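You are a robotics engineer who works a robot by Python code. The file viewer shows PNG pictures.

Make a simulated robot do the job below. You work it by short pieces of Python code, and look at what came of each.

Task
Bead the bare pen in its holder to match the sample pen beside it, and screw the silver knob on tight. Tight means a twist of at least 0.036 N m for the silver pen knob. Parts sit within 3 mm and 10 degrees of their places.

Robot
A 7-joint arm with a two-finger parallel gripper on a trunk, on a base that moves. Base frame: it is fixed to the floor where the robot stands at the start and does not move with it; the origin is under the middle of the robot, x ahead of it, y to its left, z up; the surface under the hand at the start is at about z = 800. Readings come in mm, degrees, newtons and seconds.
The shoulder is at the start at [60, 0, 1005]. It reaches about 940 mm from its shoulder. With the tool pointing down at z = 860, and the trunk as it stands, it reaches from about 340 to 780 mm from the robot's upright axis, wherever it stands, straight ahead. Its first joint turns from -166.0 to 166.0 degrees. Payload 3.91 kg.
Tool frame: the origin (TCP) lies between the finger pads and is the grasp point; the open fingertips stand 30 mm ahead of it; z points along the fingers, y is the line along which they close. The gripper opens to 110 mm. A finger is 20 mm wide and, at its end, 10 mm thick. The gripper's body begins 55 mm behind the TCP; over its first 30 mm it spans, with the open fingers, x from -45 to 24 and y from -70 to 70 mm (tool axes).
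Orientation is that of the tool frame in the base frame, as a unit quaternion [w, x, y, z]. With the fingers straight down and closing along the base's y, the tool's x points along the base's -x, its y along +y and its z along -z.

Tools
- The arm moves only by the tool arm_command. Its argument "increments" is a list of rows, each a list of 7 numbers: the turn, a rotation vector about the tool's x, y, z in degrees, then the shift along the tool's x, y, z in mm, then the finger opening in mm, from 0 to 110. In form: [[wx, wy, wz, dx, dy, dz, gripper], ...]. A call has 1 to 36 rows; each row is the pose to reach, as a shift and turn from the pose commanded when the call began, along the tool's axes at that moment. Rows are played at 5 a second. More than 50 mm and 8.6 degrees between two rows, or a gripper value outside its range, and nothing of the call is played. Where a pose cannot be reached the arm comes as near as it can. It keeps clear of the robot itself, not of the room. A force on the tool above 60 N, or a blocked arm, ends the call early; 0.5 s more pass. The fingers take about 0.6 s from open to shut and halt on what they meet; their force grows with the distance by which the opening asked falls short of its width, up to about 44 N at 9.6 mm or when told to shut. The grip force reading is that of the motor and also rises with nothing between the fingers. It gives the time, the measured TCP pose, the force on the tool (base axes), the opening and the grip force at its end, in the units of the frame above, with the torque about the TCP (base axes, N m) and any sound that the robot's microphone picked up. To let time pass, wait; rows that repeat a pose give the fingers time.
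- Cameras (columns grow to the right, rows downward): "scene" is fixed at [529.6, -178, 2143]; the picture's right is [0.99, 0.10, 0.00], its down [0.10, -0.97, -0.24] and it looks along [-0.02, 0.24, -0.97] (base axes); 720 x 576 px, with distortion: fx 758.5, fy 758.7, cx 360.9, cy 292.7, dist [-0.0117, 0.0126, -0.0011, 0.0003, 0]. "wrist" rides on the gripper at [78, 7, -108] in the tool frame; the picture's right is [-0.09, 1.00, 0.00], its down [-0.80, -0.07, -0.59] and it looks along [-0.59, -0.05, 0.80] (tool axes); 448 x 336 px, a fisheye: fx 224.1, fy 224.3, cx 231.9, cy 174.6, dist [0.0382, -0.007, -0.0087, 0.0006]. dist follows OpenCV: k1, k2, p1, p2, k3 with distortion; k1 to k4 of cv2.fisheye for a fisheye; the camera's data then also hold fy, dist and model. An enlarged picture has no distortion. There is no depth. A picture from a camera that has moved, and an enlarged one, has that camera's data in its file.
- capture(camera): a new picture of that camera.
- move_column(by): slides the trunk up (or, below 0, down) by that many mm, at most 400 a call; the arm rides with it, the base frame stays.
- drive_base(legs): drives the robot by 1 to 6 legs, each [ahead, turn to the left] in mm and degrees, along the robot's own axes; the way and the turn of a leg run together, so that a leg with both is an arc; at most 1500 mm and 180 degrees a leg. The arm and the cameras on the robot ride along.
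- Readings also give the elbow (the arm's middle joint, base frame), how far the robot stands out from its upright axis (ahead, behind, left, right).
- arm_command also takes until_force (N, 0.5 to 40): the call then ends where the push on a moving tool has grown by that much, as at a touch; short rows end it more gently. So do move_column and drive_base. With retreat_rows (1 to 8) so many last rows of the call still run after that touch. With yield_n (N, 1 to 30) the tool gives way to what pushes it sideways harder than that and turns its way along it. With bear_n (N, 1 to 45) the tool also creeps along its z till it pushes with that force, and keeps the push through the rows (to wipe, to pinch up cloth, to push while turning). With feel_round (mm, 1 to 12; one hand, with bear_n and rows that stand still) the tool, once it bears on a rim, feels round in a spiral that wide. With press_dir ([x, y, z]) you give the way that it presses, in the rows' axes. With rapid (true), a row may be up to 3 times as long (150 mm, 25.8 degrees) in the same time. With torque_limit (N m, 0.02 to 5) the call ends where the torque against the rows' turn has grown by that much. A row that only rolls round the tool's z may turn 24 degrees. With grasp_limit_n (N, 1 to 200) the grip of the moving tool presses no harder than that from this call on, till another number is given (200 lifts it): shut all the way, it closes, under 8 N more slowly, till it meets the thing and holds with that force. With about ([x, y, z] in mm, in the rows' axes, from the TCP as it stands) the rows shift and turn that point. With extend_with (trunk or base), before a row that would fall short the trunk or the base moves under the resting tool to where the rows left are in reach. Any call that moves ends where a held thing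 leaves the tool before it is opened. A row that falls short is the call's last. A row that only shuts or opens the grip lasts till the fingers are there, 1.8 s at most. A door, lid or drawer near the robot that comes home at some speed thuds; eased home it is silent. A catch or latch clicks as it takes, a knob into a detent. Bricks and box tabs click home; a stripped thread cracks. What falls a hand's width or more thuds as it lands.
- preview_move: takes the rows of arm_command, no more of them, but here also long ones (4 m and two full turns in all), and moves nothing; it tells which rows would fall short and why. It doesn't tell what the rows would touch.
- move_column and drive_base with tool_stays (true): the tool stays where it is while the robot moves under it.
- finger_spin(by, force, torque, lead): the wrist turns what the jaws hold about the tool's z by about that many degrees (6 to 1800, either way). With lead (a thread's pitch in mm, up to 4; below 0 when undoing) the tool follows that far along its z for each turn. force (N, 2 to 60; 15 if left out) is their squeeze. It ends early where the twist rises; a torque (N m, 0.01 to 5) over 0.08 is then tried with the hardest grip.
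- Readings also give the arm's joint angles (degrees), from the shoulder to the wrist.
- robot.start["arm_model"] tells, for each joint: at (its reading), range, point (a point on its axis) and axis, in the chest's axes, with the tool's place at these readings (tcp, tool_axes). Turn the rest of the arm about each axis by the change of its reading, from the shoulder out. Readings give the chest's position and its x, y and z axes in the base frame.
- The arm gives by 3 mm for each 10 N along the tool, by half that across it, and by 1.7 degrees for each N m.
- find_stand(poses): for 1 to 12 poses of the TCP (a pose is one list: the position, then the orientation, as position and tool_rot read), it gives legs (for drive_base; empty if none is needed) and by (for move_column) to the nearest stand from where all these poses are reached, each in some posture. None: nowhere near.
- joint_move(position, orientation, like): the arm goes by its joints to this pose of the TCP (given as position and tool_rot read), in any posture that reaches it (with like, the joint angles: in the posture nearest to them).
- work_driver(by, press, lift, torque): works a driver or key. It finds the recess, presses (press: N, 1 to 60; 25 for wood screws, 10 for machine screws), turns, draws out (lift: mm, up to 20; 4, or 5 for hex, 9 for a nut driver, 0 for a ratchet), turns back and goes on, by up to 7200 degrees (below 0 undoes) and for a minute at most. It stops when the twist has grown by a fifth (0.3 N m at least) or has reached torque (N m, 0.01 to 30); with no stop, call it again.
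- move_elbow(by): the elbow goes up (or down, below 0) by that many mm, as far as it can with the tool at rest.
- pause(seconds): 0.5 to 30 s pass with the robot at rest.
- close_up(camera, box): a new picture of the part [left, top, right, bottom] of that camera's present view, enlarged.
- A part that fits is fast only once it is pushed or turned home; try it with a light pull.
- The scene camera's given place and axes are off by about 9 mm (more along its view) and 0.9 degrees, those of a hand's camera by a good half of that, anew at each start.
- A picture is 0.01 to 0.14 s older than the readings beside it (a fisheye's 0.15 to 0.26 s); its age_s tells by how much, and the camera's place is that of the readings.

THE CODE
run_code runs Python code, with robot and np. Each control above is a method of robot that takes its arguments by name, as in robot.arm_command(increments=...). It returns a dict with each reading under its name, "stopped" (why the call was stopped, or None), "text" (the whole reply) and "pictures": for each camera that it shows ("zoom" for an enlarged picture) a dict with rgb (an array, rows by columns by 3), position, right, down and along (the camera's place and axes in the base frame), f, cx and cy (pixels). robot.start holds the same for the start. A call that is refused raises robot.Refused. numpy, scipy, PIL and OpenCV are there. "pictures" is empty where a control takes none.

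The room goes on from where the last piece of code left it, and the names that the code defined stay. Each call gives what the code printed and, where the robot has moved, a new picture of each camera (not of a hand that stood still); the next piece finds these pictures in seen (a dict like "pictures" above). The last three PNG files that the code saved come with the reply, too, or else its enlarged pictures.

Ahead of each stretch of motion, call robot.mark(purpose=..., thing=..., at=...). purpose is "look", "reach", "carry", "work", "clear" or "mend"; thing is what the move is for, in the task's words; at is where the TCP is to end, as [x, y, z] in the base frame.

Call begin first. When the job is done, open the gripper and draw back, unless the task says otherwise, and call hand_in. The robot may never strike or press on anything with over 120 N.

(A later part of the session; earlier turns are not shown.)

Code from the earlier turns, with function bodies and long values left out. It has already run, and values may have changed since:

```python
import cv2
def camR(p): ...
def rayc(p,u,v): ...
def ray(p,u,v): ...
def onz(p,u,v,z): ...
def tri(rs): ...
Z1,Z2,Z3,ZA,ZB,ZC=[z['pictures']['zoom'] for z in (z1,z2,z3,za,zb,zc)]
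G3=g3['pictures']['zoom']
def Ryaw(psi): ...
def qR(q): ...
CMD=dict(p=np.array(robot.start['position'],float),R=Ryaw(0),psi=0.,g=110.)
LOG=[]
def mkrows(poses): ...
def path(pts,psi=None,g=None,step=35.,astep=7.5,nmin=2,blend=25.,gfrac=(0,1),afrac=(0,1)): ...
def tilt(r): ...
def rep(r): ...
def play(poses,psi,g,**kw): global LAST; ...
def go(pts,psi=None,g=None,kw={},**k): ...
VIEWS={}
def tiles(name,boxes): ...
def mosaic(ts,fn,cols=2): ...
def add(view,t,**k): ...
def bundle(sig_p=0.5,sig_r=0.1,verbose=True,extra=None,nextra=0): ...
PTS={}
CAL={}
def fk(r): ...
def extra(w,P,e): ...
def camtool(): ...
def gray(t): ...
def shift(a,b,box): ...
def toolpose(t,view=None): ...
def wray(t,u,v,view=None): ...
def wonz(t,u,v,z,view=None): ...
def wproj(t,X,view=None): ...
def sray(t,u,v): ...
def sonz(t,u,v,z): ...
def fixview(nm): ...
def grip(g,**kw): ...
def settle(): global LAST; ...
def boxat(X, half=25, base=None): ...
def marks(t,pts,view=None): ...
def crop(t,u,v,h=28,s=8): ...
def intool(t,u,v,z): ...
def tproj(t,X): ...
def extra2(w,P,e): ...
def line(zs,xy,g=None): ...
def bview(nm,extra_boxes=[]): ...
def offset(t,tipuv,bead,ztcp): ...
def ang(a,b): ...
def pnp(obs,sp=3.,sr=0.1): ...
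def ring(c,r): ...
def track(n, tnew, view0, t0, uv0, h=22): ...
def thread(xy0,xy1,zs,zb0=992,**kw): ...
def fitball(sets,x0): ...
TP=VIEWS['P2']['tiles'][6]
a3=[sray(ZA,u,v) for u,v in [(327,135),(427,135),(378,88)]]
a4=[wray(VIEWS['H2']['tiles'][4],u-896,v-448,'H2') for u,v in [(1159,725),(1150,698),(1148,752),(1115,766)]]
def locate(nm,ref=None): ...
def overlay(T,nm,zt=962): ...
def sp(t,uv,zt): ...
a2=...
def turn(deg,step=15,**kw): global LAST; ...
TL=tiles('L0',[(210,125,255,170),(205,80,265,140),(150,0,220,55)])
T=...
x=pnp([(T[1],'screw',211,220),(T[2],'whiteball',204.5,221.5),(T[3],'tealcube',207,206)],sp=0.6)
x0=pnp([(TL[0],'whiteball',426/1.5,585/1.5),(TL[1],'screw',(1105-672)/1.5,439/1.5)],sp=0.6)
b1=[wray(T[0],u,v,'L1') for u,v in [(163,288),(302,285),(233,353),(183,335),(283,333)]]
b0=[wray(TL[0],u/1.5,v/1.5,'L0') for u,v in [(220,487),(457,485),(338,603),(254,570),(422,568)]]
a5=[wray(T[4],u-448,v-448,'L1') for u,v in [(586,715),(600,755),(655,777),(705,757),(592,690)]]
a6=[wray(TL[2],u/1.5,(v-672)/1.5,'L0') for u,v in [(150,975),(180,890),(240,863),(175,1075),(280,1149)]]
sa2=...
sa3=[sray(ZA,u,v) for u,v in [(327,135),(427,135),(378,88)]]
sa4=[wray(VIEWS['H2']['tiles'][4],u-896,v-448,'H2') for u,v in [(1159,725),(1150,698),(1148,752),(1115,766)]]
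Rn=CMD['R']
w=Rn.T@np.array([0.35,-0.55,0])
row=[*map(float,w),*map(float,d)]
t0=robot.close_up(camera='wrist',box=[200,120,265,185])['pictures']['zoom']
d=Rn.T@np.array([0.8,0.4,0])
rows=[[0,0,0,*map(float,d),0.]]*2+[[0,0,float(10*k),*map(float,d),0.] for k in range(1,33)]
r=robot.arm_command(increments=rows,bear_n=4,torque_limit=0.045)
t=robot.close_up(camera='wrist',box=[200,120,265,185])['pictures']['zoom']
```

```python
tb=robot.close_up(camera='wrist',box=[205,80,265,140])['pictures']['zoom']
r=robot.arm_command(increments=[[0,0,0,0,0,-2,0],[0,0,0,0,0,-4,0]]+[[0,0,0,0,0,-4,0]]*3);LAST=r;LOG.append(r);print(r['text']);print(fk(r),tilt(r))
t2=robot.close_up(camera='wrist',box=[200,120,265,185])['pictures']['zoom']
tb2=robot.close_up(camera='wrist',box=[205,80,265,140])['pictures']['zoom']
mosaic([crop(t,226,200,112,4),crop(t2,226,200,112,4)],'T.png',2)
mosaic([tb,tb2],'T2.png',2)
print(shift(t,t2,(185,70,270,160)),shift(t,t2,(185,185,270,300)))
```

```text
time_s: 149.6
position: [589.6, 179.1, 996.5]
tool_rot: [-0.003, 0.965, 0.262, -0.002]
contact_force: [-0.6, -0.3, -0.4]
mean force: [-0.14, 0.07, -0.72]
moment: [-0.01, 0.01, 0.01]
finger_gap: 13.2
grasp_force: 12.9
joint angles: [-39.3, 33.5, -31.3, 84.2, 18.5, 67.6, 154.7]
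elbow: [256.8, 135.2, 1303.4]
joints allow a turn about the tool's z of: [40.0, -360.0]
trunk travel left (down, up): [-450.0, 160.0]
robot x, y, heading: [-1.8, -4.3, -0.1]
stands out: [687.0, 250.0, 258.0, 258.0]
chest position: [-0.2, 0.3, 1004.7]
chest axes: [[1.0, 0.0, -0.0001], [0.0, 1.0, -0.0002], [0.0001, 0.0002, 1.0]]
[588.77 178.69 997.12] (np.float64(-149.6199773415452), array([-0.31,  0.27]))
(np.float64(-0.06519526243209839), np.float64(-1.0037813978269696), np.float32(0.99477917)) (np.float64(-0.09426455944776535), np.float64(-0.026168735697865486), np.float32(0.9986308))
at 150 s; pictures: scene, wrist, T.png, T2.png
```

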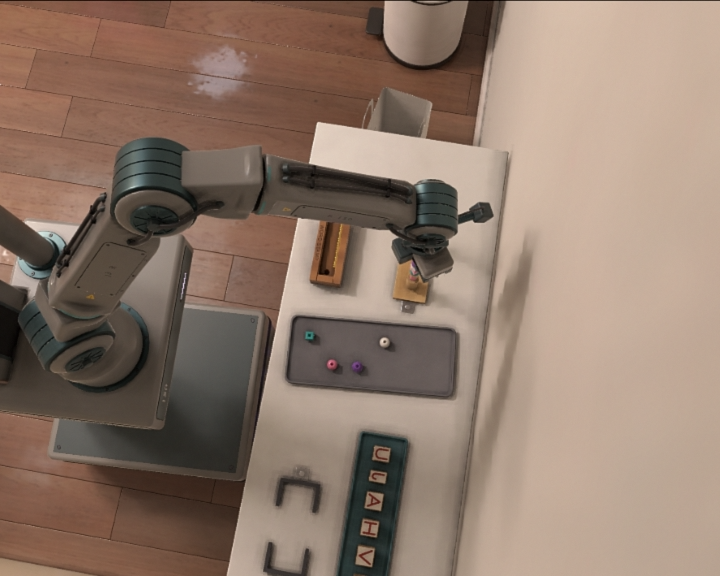

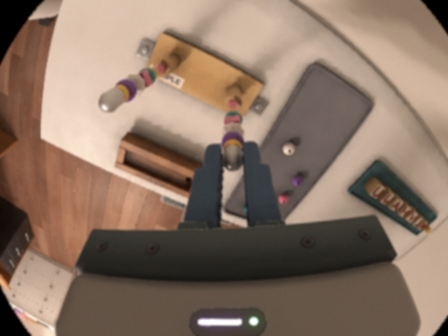

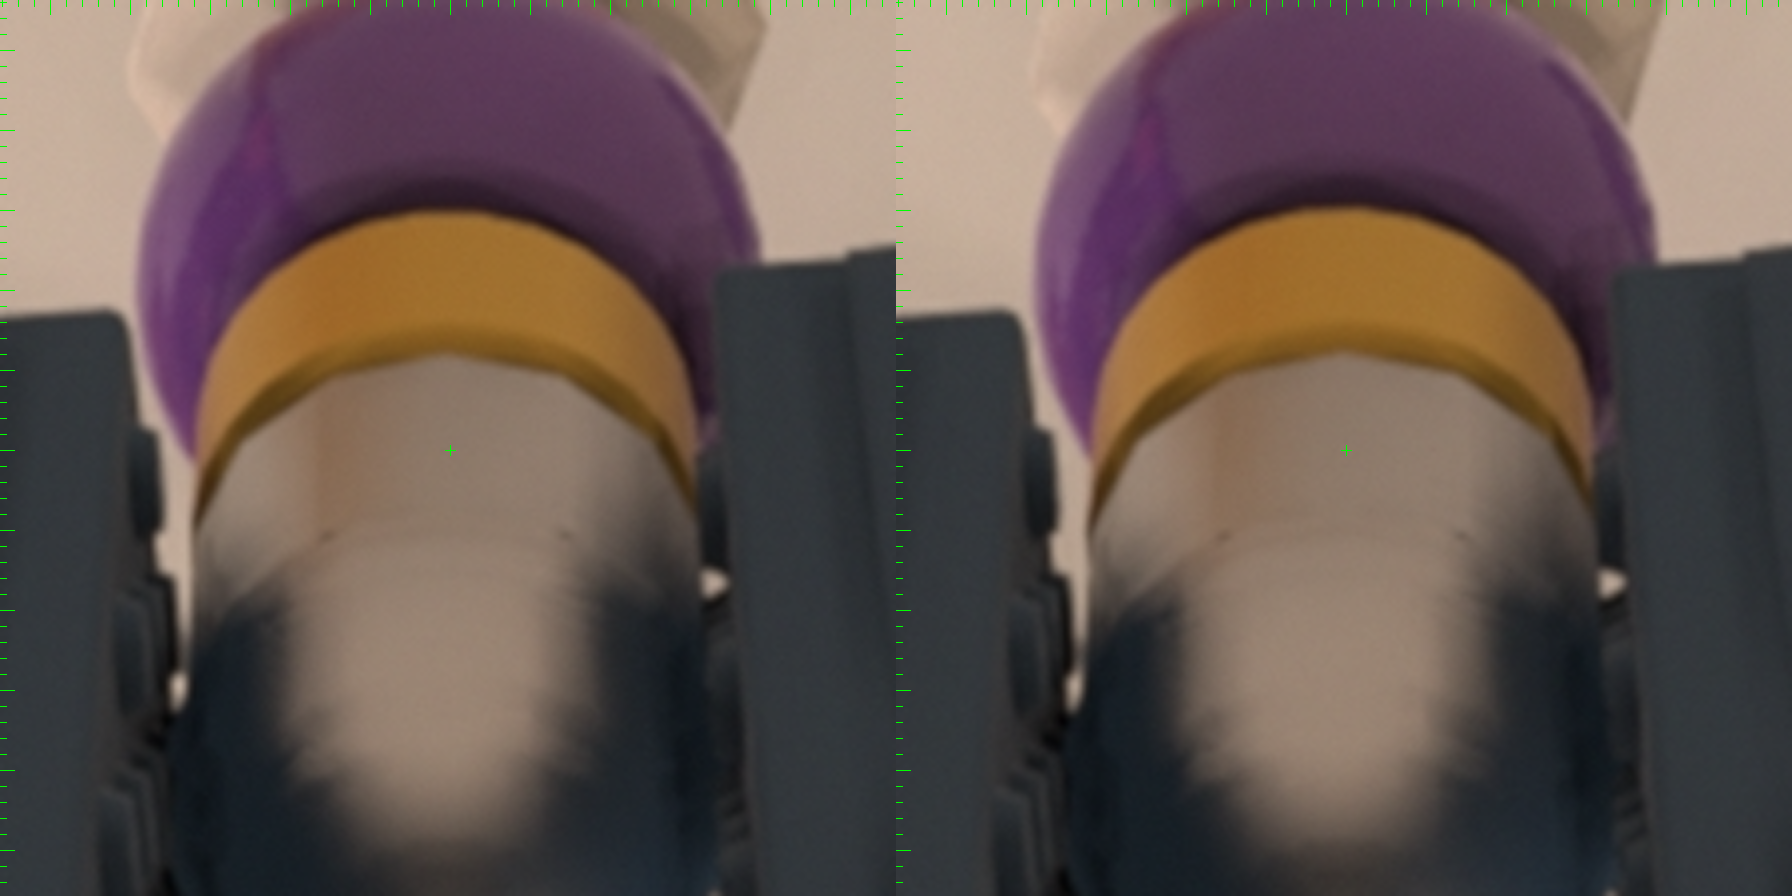

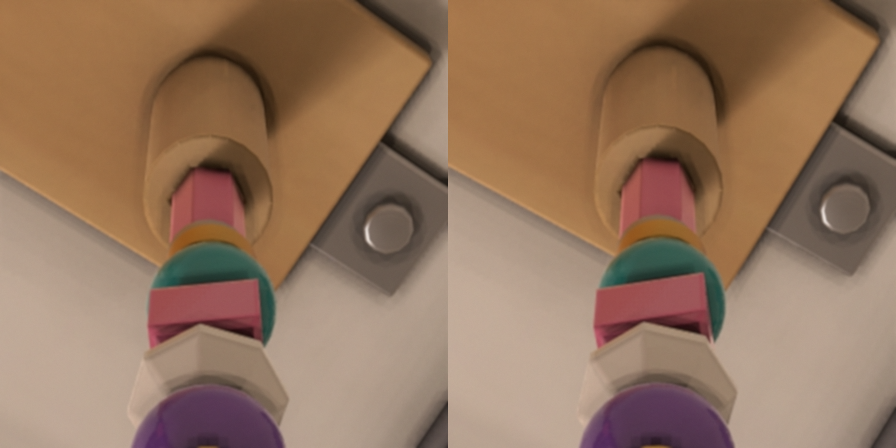

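```python
r=robot.arm_command(increments=[[0,0,0,0,0,1.5,0],[0,0,0,0,0,2.7,0]]);print(r['position'],r['contact_force'],fk(r))
r=robot.finger_spin(by=1080,force=12,torque=0.055,lead=0.5);LAST=r;LOG.append(r);print(r['text']);print(fk(r),tilt(r))
t=robot.close_up(camera='wrist',box=[200,120,265,185])['pictures']['zoom']
tb=robot.close_up(camera='wrist',box=[205,80,265,140])['pictures']['zoom']
mosaic([crop(t2,226,200,112,4),crop(t,226,200,112,4)],'T.png',2)
mosaic([tb2,tb],'T2.png',2)
```

```text
[589.5, 177.8, 994.9] [0.8, -0.1, 0.2] [588.98 178.36 994.76]
time_s: 190.0
position: [588.3, 178.0, 993.0]
tool_rot: [-0.005, 0.209, 0.978, -0.002]
contact_force: [-0.4, 0.1, 0.2]
mean force: [-0.15, -0.07, 0.03]
moment: [0.01, 0.01, 0.0]
finger_gap: 22.2
grasp_force: 0.2
joint angles: [-20.7, 30.7, -3.1, 84.3, 1.9, 65.6, 41.4]
elbow: [271.2, 76.6, 1311.0]
trunk travel left (down, up): [-450.0, 160.0]
robot x, y, heading: [-1.8, -4.3, -0.1]
stands out: [641.0, 250.0, 258.0, 258.0]
chest position: [-0.2, 0.2, 1004.6]
chest axes: [[1.0, -0.0001, -0.0001], [0.0001, 1.0, -0.0001], [0.0001, 0.0001, 1.0]]
fingers rolled: 409.0
strokes: 5
stopped: the twist at the wrist rose to the torque asked for
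[588.16 178.27 993.64] (np.float64(-24.127029441458607), array([-0.61, -0.1 ]))
at 190 s; pictures: scene, wrist, T.png, T2.png
```

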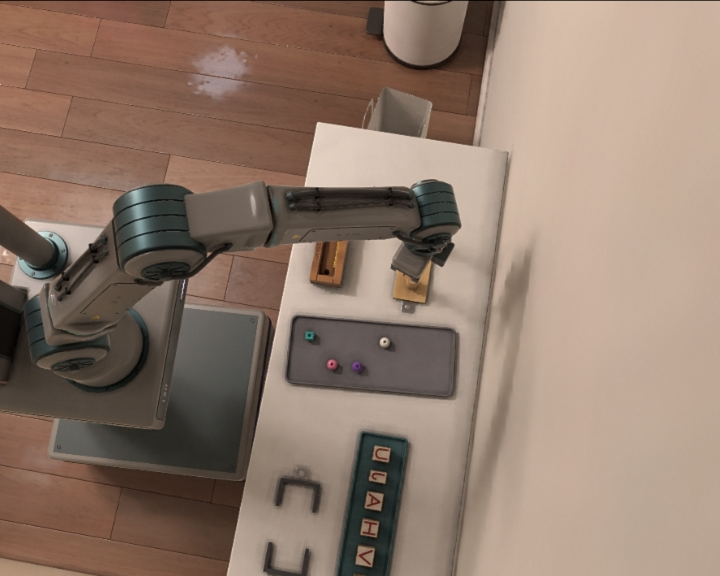

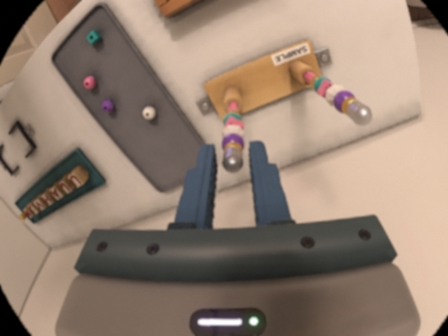

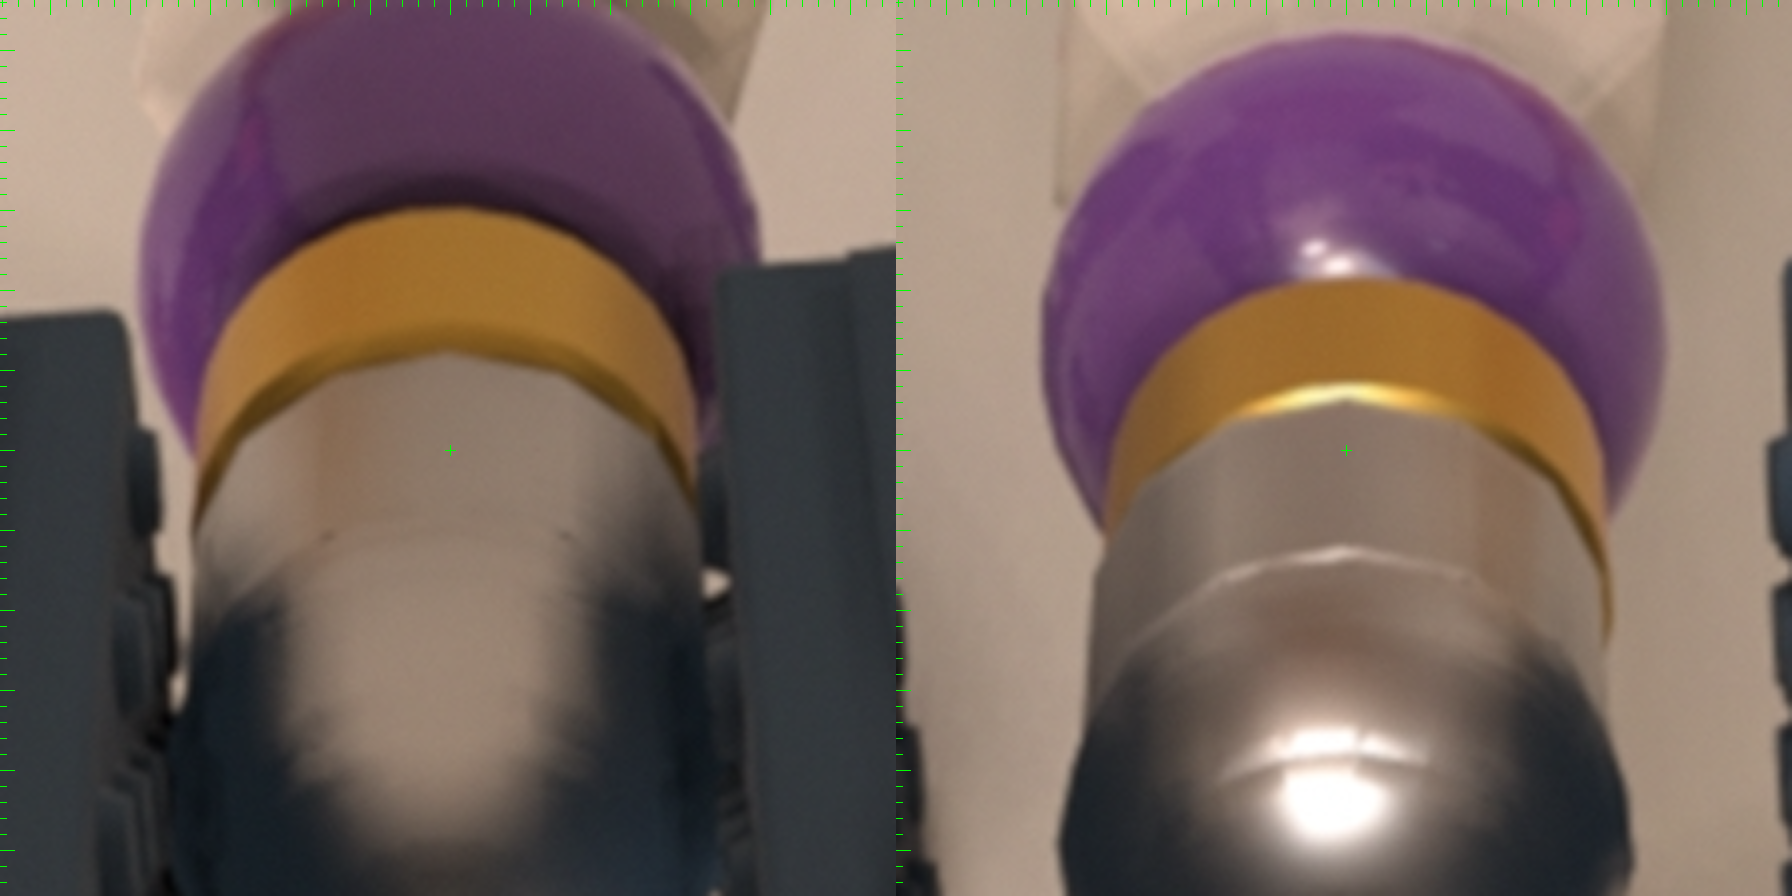

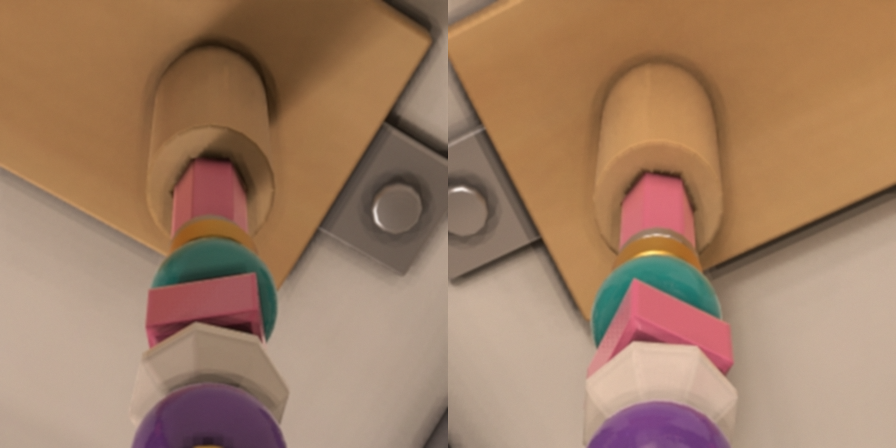

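```python
r=robot.arm_command(increments=[[0,0,0,0,0,0,0]],grasp_limit_n=14);print(r['finger_gap'],r['grasp_force'],r['moment'],tilt(r),r['joint angles'])
c0=robot.close_up(camera='wrist',box=[205,110,260,175])['pictures']['zoom']
r=robot.arm_command(increments=[[0,0,1.2*k,0,0,0,0] for k in range(1,31)],torque_limit=0.05);print(r['text']);print(tilt(r))
M=[r['moment']]
for i in range(4): q=robot.pause(seconds=0.5);M.append(q['moment'])
print(np.array(M),np.mean(M,0).round(3).tolist(),tilt(q),q['joint angles'])
c1=robot.close_up(camera='wrist',box=[205,110,260,175])['pictures']['zoom']
mosaic([cv2.resize(k['rgb'],None,fx=2,fy=2,interpolation=cv2.INTER_CUBIC) for k in (c0,c1)],'T.png',2)
```

```text
13.0 11.6 [-0.01, -0.03, 0.05] (np.float64(-24.127029441458607), array([-0.61, -0.1 ])) [-20.7, 30.8, -3.1, 84.3, 1.8, 65.6, 41.4]
time_s: 197.0
position: [588.4, 178.0, 993.0]
tool_rot: [-0.004, 0.351, 0.936, -0.003]
contact_force: [-0.7, -0.3, 0.2]
moment: [0.06, 0.03, 0.03]
finger_gap: 13.1
grasp_force: 11.5
joint angles: [-23.2, 30.9, -6.7, 84.3, 3.7, 65.7, 56.9]
elbow: [268.9, 83.1, 1313.8]
joints allow a turn about the tool's z of: [150.0, -270.0]
trunk travel left (down, up): [-450.0, 160.0]
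robot x, y, heading: [-1.8, -4.3, -0.1]
stands out: [644.0, 250.0, 261.0, 258.0]
chest position: [-0.3, 0.3, 1004.7]
chest axes: [[1.0, 0.0, 0.0], [0.0, 1.0, -0.0002], [0.0, 0.0002, 1.0]]
stopped in row 16: the torque grew by the amount asked; the commanded pose is now the measured one
(np.float64(-41.113391090692865), array([-0.55, -0.16]))
[[ 0.06  0.03  0.03]
 [ 0.05  0.01  0.04]
 [ 0.06  0.02  0.03]
 [ 0.02  0.02  0.05]
 [ 0.03 -0.01  0.04]] [0.044, 0.014, 0.038] (np.float64(-41.113391090692865), array([-0.55, -0.16])) [-23.2, 30.9, -6.7, 84.3, 3.7, 65.6, 56.9]
at 199 s; pictures: scene, wrist, T.png
```

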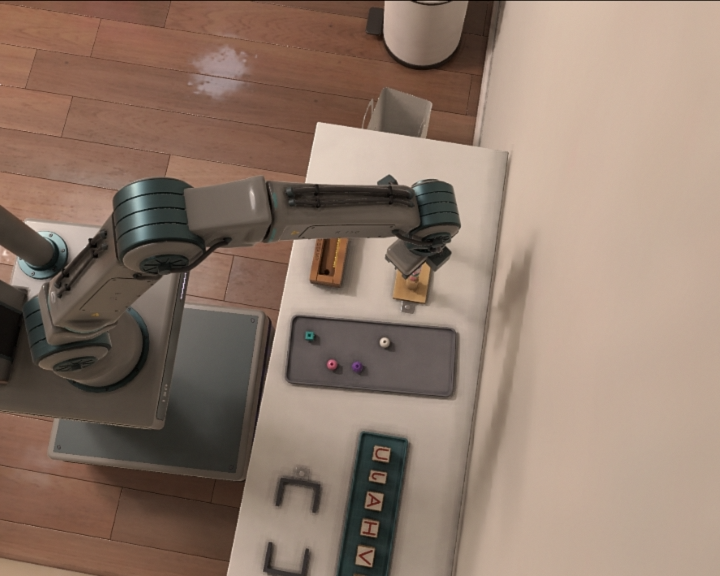

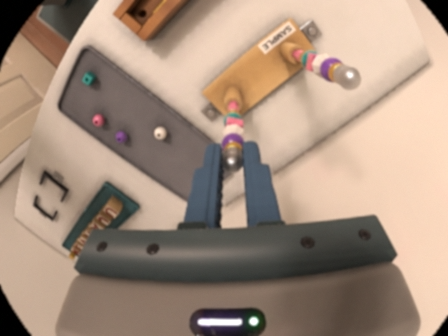

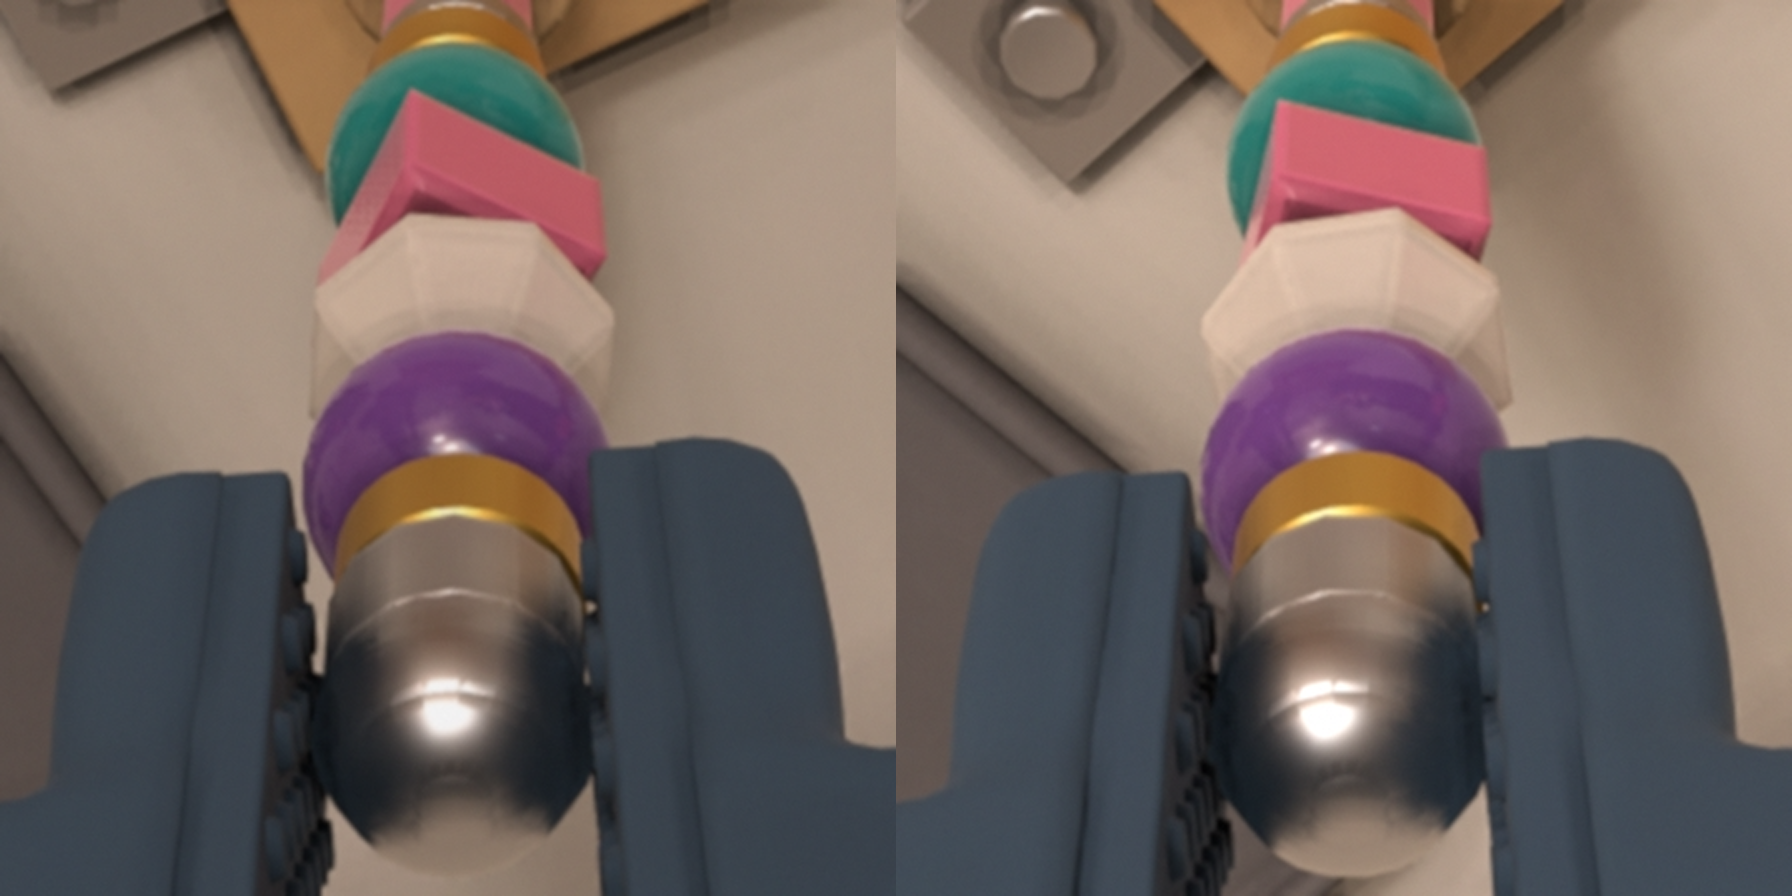

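```python
mosaic([crop(c0,227,275,75,6),crop(c1,227,275,75,6)],'T.png',2)
def azim(t,u,v,r_,z0,c=(-0.8,0.)):
    oc,Rc=camtool();e=Rc@rayc(t,u,v)
    # intersect with a cylinder about the pen axis
    o=oc[:2]-np.array(c);a=e[:2]@e[:2];b=2*o@e[:2];cc=o@o-r_*r_;s=(-b-np.sqrt(b*b-4*a*cc))/(2*a);P=oc+s*e
    return round(float(np.degrees(np.arctan2(P[1]-c[1],P[0]-c[0]))),1),round(float(P[2]),1)
for nm,tt,pts in (('before',c0,[(413,90),(600,177)]),('after',c1,[(1279-896,99),(1484-896,148)])):
    P=[intool(tt,u/2,v/2,83) for u,v in pts];print(nm,'cube edge dir',np.degrees(np.arctan2(*(P[1]-P[0])[[0,1]])))
for nm,tt,pts in (('before',c0,[(407,214),(535,223)]),('after',c1,[(1277-896,223),(1399-896,208)])):
    P=[intool(tt,u/2,v/2,62) for u,v in pts];print(nm,'white edge dir',np.degrees(np.arctan2(*(P[1]-P[0])[[0,1]])))
```

```text
before cube edge dir -30.329692077034593
after cube edge dir -18.49798512431793
before white edge dir -8.792365994235524
after white edge dir 2.9538005485611447
at 199 s; pictures: T.png
```

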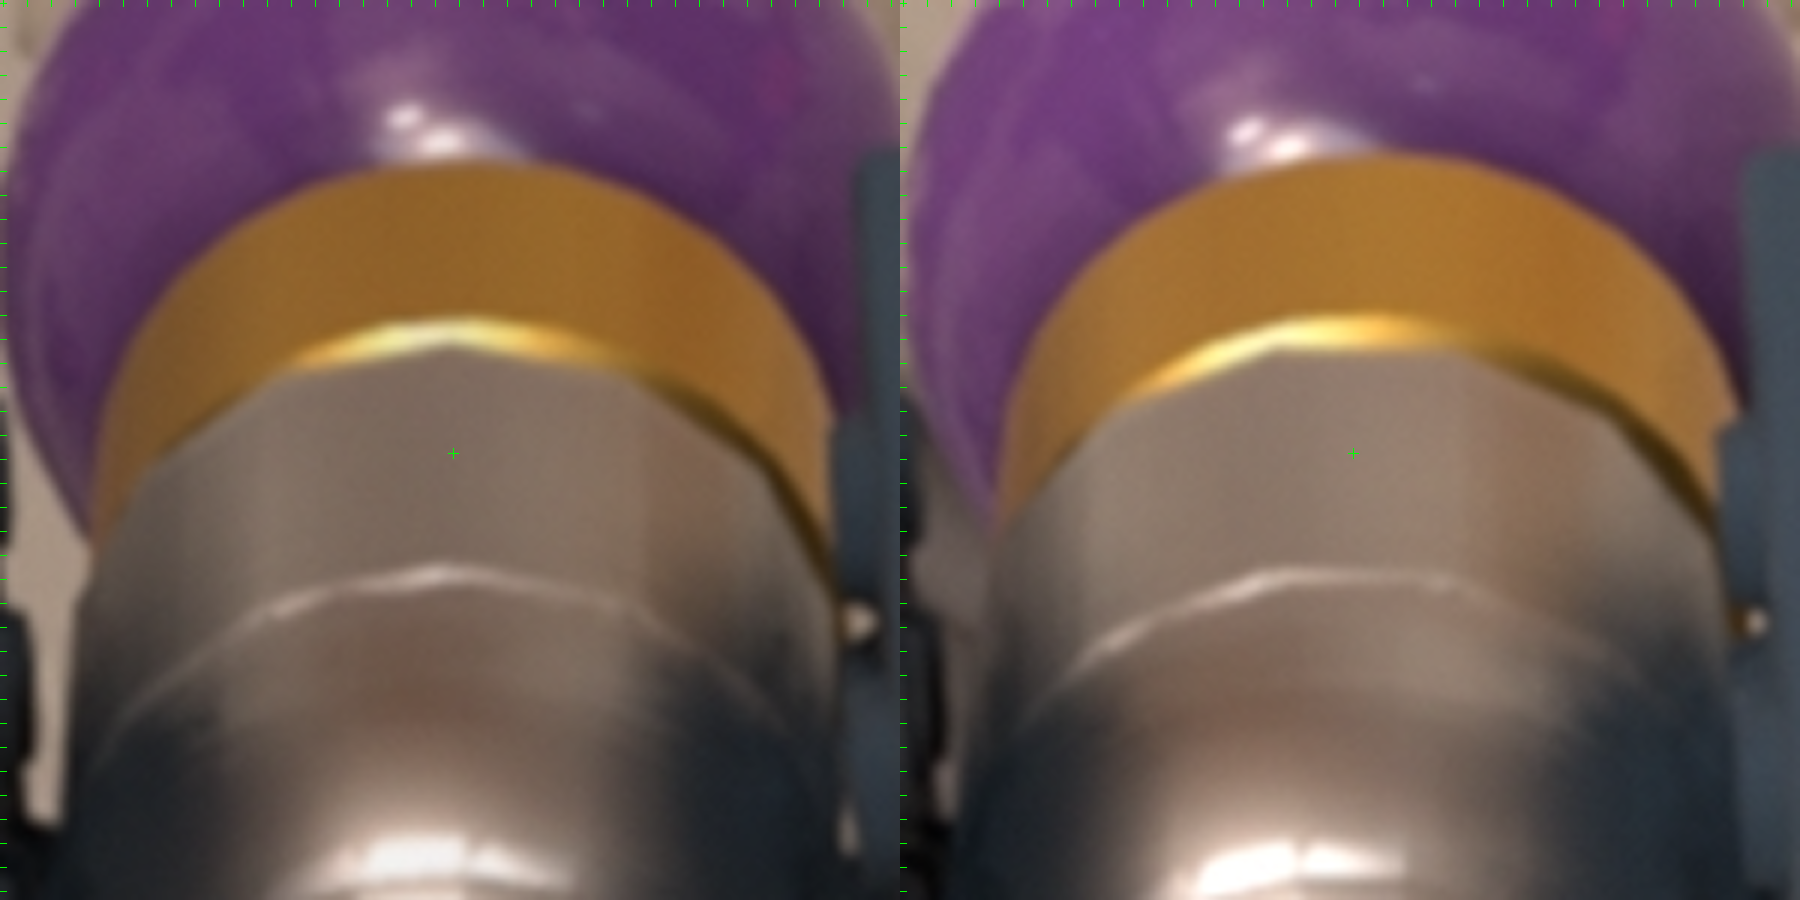

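```python
r=robot.arm_command(increments=[[0,0,0,0,0,0,0]]+[[0,0,1.2*k,0,0,0,0] for k in range(1,16)],torque_limit=0.035,grasp_limit_n=20);print(r['text']);print(tilt(r))
M=[r['moment']]
for i in range(5): q=robot.pause(seconds=0.5);M.append(q['moment'])
print(np.array(M),np.mean(M,0).round(3).tolist(),tilt(q),q['grasp_force'])
c2=robot.close_up(camera='wrist',box=[205,110,260,175])['pictures']['zoom']
mosaic([cv2.resize(k['rgb'],None,fx=2,fy=2,interpolation=cv2.INTER_CUBIC) for k in (c1,c2)],'T.png',2)
mosaic([crop(c1,227,275,75,6),crop(c2,227,275,75,6)],'T2.png',2)
```

```text
time_s: 202.6
position: [588.7, 177.7, 993.0]
tool_rot: [-0.004, 0.419, 0.908, -0.003]
contact_force: [0.1, 0.5, -0.2]
moment: [0.0, 0.0, 0.06]
finger_gap: 13.0
grasp_force: 19.9
joint angles: [-24.3, 31.0, -8.5, 84.2, 4.8, 65.8, 64.6]
elbow: [270.6, 89.2, 1310.0]
joints allow a turn about the tool's z of: [140.0, -280.0]
trunk travel left (down, up): [-450.0, 160.0]
robot x, y, heading: [-1.8, -4.3, -0.1]
stands out: [648.0, 250.0, 268.0, 258.0]
chest position: [-0.3, 0.3, 1004.7]
chest axes: [[1.0, 0.0, 0.0], [0.0, 1.0, -0.0002], [0.0, 0.0002, 1.0]]
stopped in row 10: the torque grew by the amount asked; the commanded pose is now the measured one
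(np.float64(-49.54347522154487), array([-0.56, -0.12]))
[[ 0.    0.    0.06]
 [ 0.01  0.01  0.  ]
 [ 0.02  0.02  0.06]
 [ 0.01  0.05  0.09]
 [ 0.   -0.01  0.05]
 [ 0.05  0.01  0.05]] [0.015, 0.013, 0.052] (np.float64(-49.54347522154487), array([-0.56, -0.12])) 19.8
at 205 s; pictures: scene, wrist, T.png, T2.png
```

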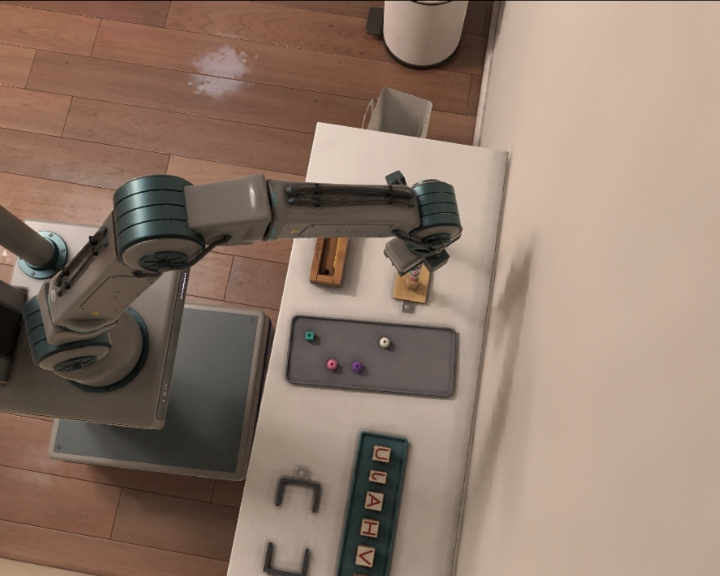

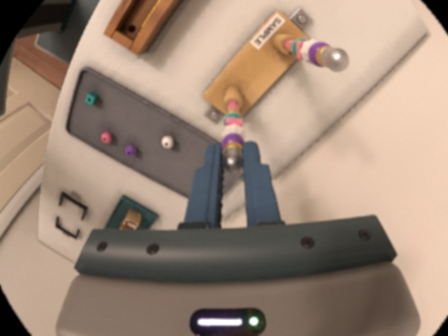

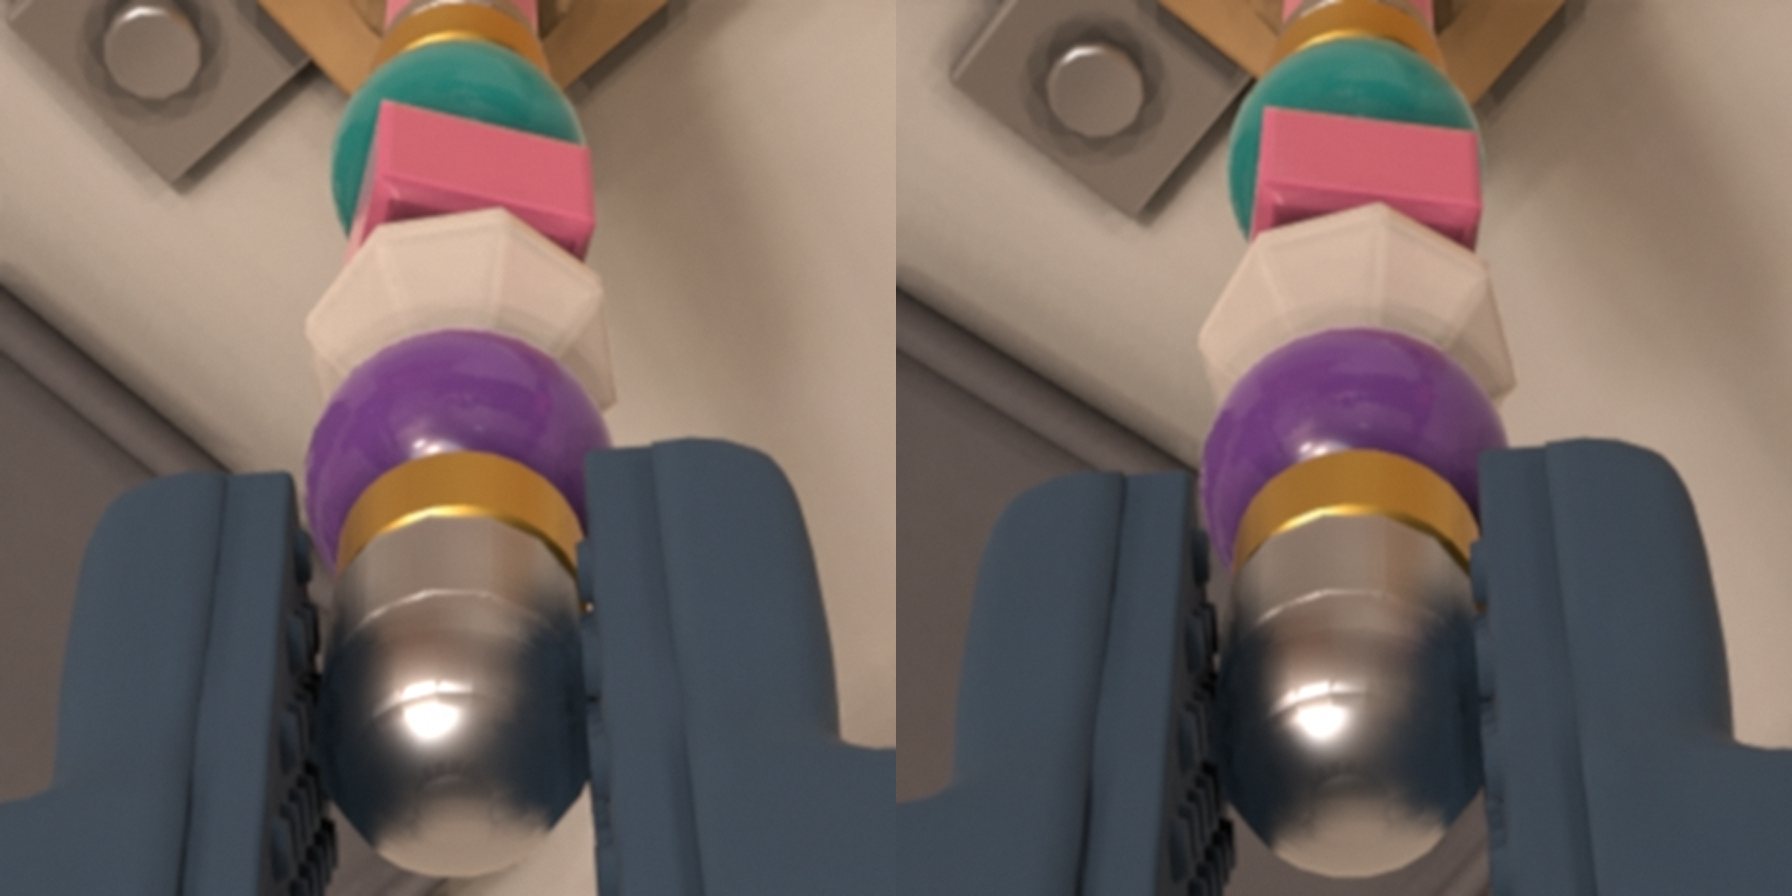

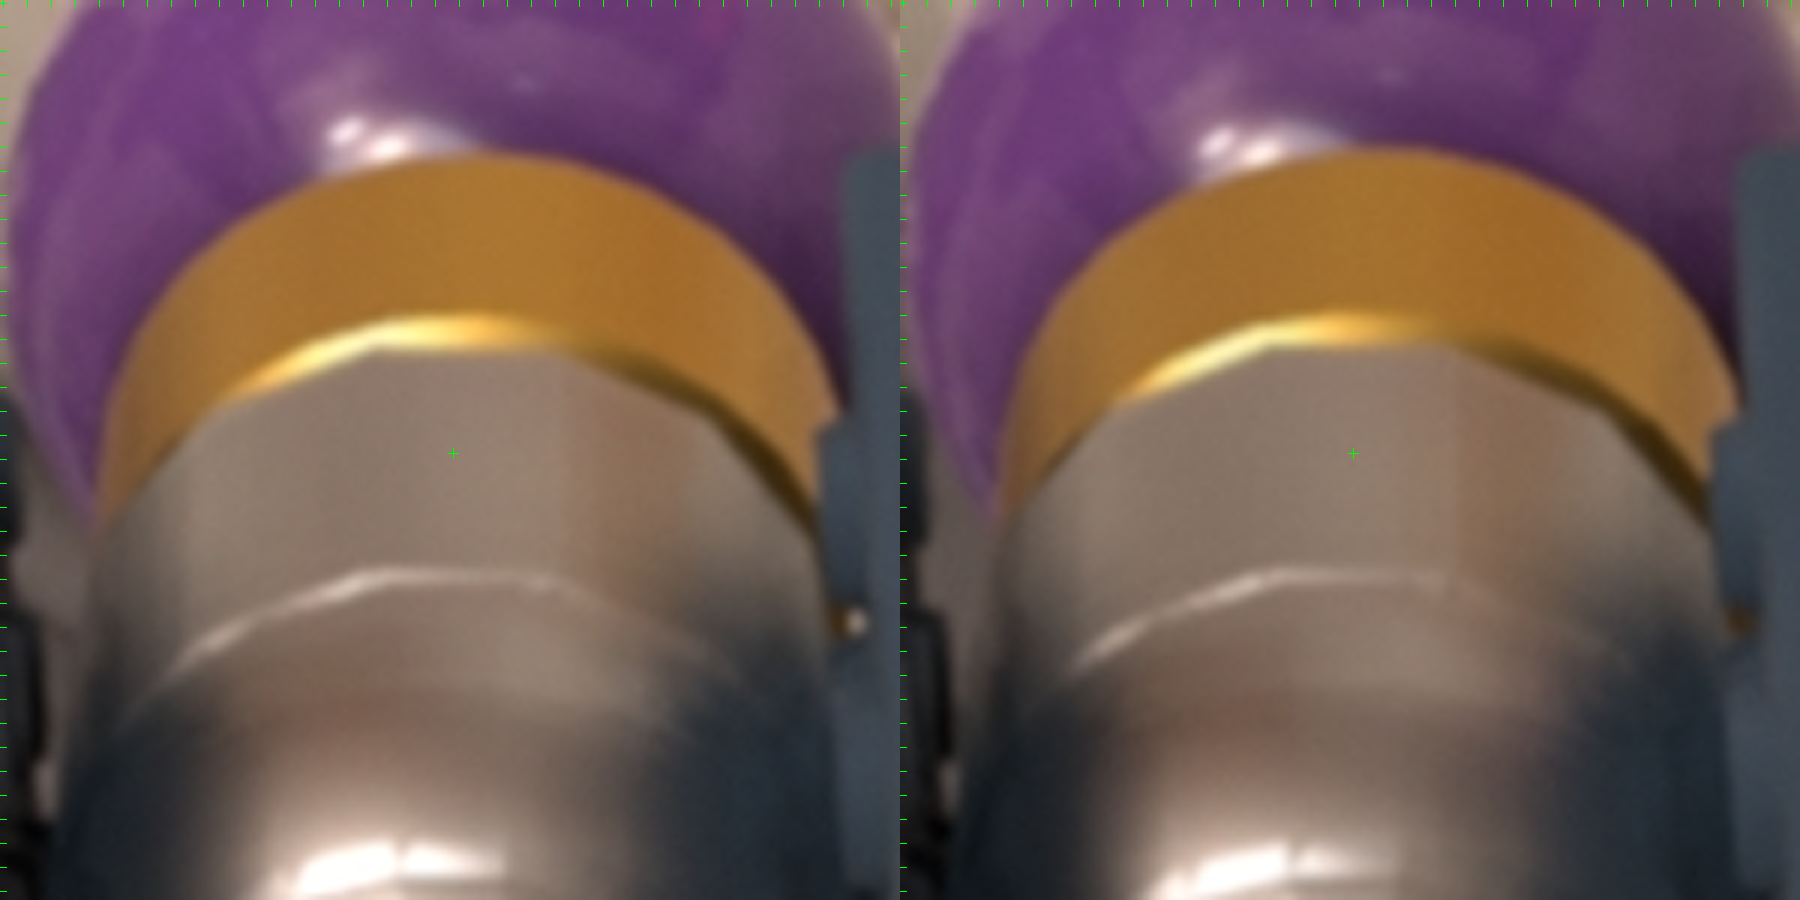

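```python
CMD.update(p=np.array([588.4,178.0,993.2]),psi=-49.5,R=qR(q['tool_rot']),g=0.)
robot.mark(purpose='clear',thing='silver pen knob',at=[500,150,1085])
r=grip(34,grasp_limit_n=200)
r=go([[588.4,178,1060],[500,150,1085]],blend=25,step=30)
sc=robot.close_up(camera='scene',box=[385,195,455,305])['pictures']['zoom']
sc2=robot.close_up(camera='scene',box=[392,240,442,290])['pictures']['zoom']
wz=robot.close_up(camera='wrist',box=boxat([592,224,930],60))['pictures']['zoom']
mosaic([sc,sc2],'sc.png',2);mosaic([cv2.resize(wz['rgb'],None,fx=2,fy=2,interpolation=cv2.INTER_CUBIC)],'T.png',1)
```

```text
t 205.7 pos [590.0, 177.4, 993.3] cmd [588.4 178.  993.2] yaw/tilt (np.float64(-49.54347522154487), array([-0.56, -0.12])) F [-0.5, 0.1, 0.7] M [0.01, -0.01, 0.02] gap 33.9 gf 0.1 stopped None
t 207.6 pos [500.1, 148.8, 1084.7] cmd [ 500.  150. 1085.] yaw/tilt (np.float64(-49.54223422167211), array([-0.05, -0.1 ])) F [-0.1, 0.8, 0.2] M [0.0, 0.0, 0.0] gap 33.9 gf 0.2 stopped None
at 208 s; pictures: scene, wrist, sc.png, T.png
```

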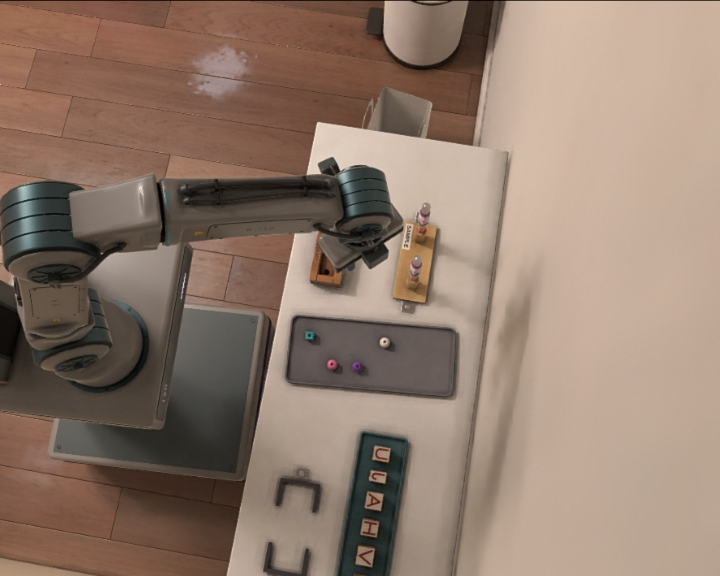

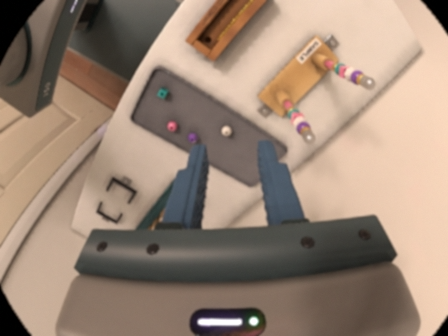

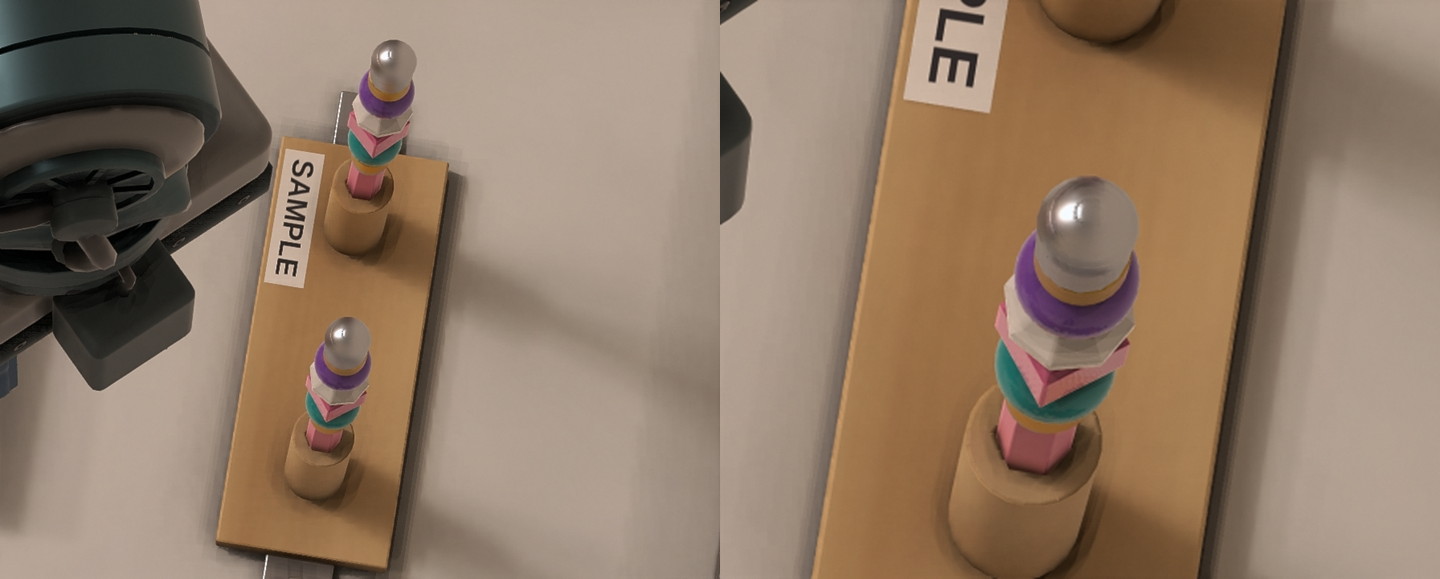

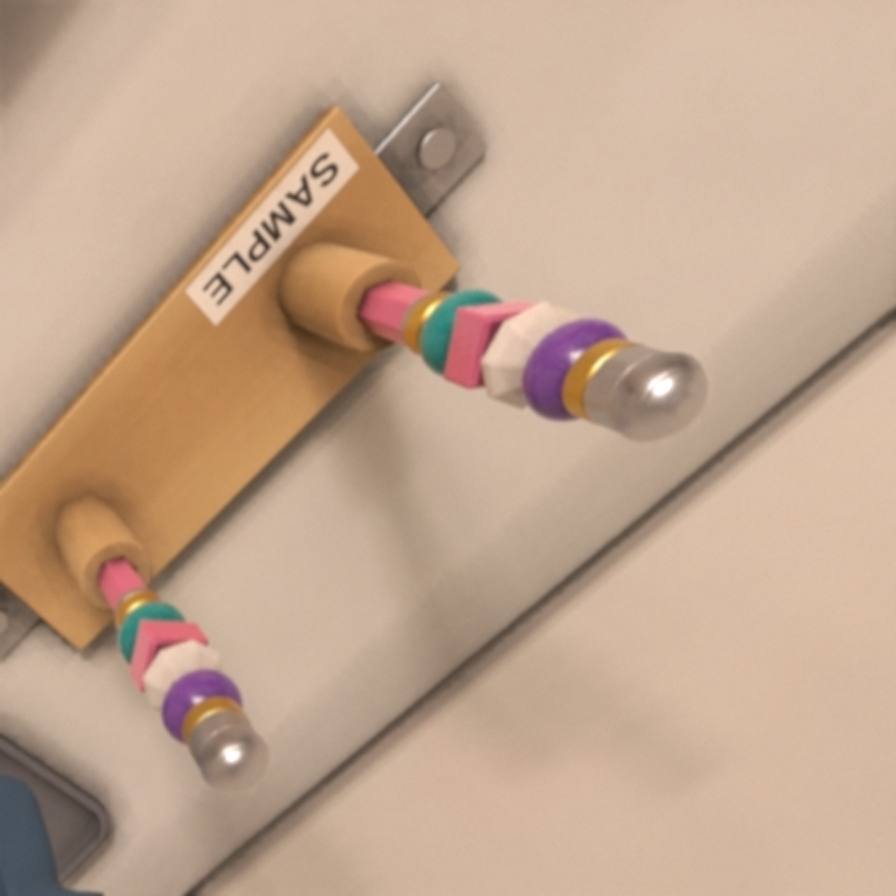

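```python
c=[sonz(sc2,u-720,v,910) for u,v in [(996,327),(1041,407),(1126,365)]];print('cube',np.array(c),ang(c[0],c[1])%90,ang(c[1],c[2])%90,(ang(c[0],c[2])+45)%90)
sc3=robot.close_up(camera='scene',box=[392,252,442,302])['pictures']['zoom']
mosaic([crop(G3,320,310,75,6),crop(sc3,320,310,75,6)],'T.png',2)
k=robot.close_up(camera='wrist',box=[270,88,325,150])['pictures']['zoom']
k2=robot.close_up(camera='wrist',box=[315,45,380,100])['pictures']['zoom']
mosaic([cv2.resize(i['rgb'],None,fx=2,fy=2,interpolation=cv2.INTER_CUBIC) for i in (k,k2)],'T2.png',2)
print('left-over beads',[(n,(sonz(robot.close_up(camera='scene',box=[280,300,470,410])['pictures']['zoom'],u,v,PTS[n][2])-PTS[n]).round(1).tolist()) for n,(u,v) in dict(pinkball=(196,323)).items()])
z2b=robot.close_up(camera='scene',box=[280,300,470,410])['pictures']['zoom']
print([np.round(shift(Z2,z2b,(u-25,v-25,u+25,v+25)),1).tolist() for u,v in [(112,216),(196,325),(292,333),(396,242)]])
```

```text
cube [[579.43 180.18 910.  ]
 [587.14 168.79 910.  ]
 [598.94 176.51 910.  ]] 34.07276658277606 33.19822949528762 34.34562537849568
left-over beads [('pinkball', [-0.1, -0.0, 0.0])]
[[0.0, -0.0, 1.0], [0.0, -0.0, 1.0], [0.0, 0.0, 1.0], [0.0, 0.0, 1.0]]
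at 208 s; pictures: T.png, T2.png
```

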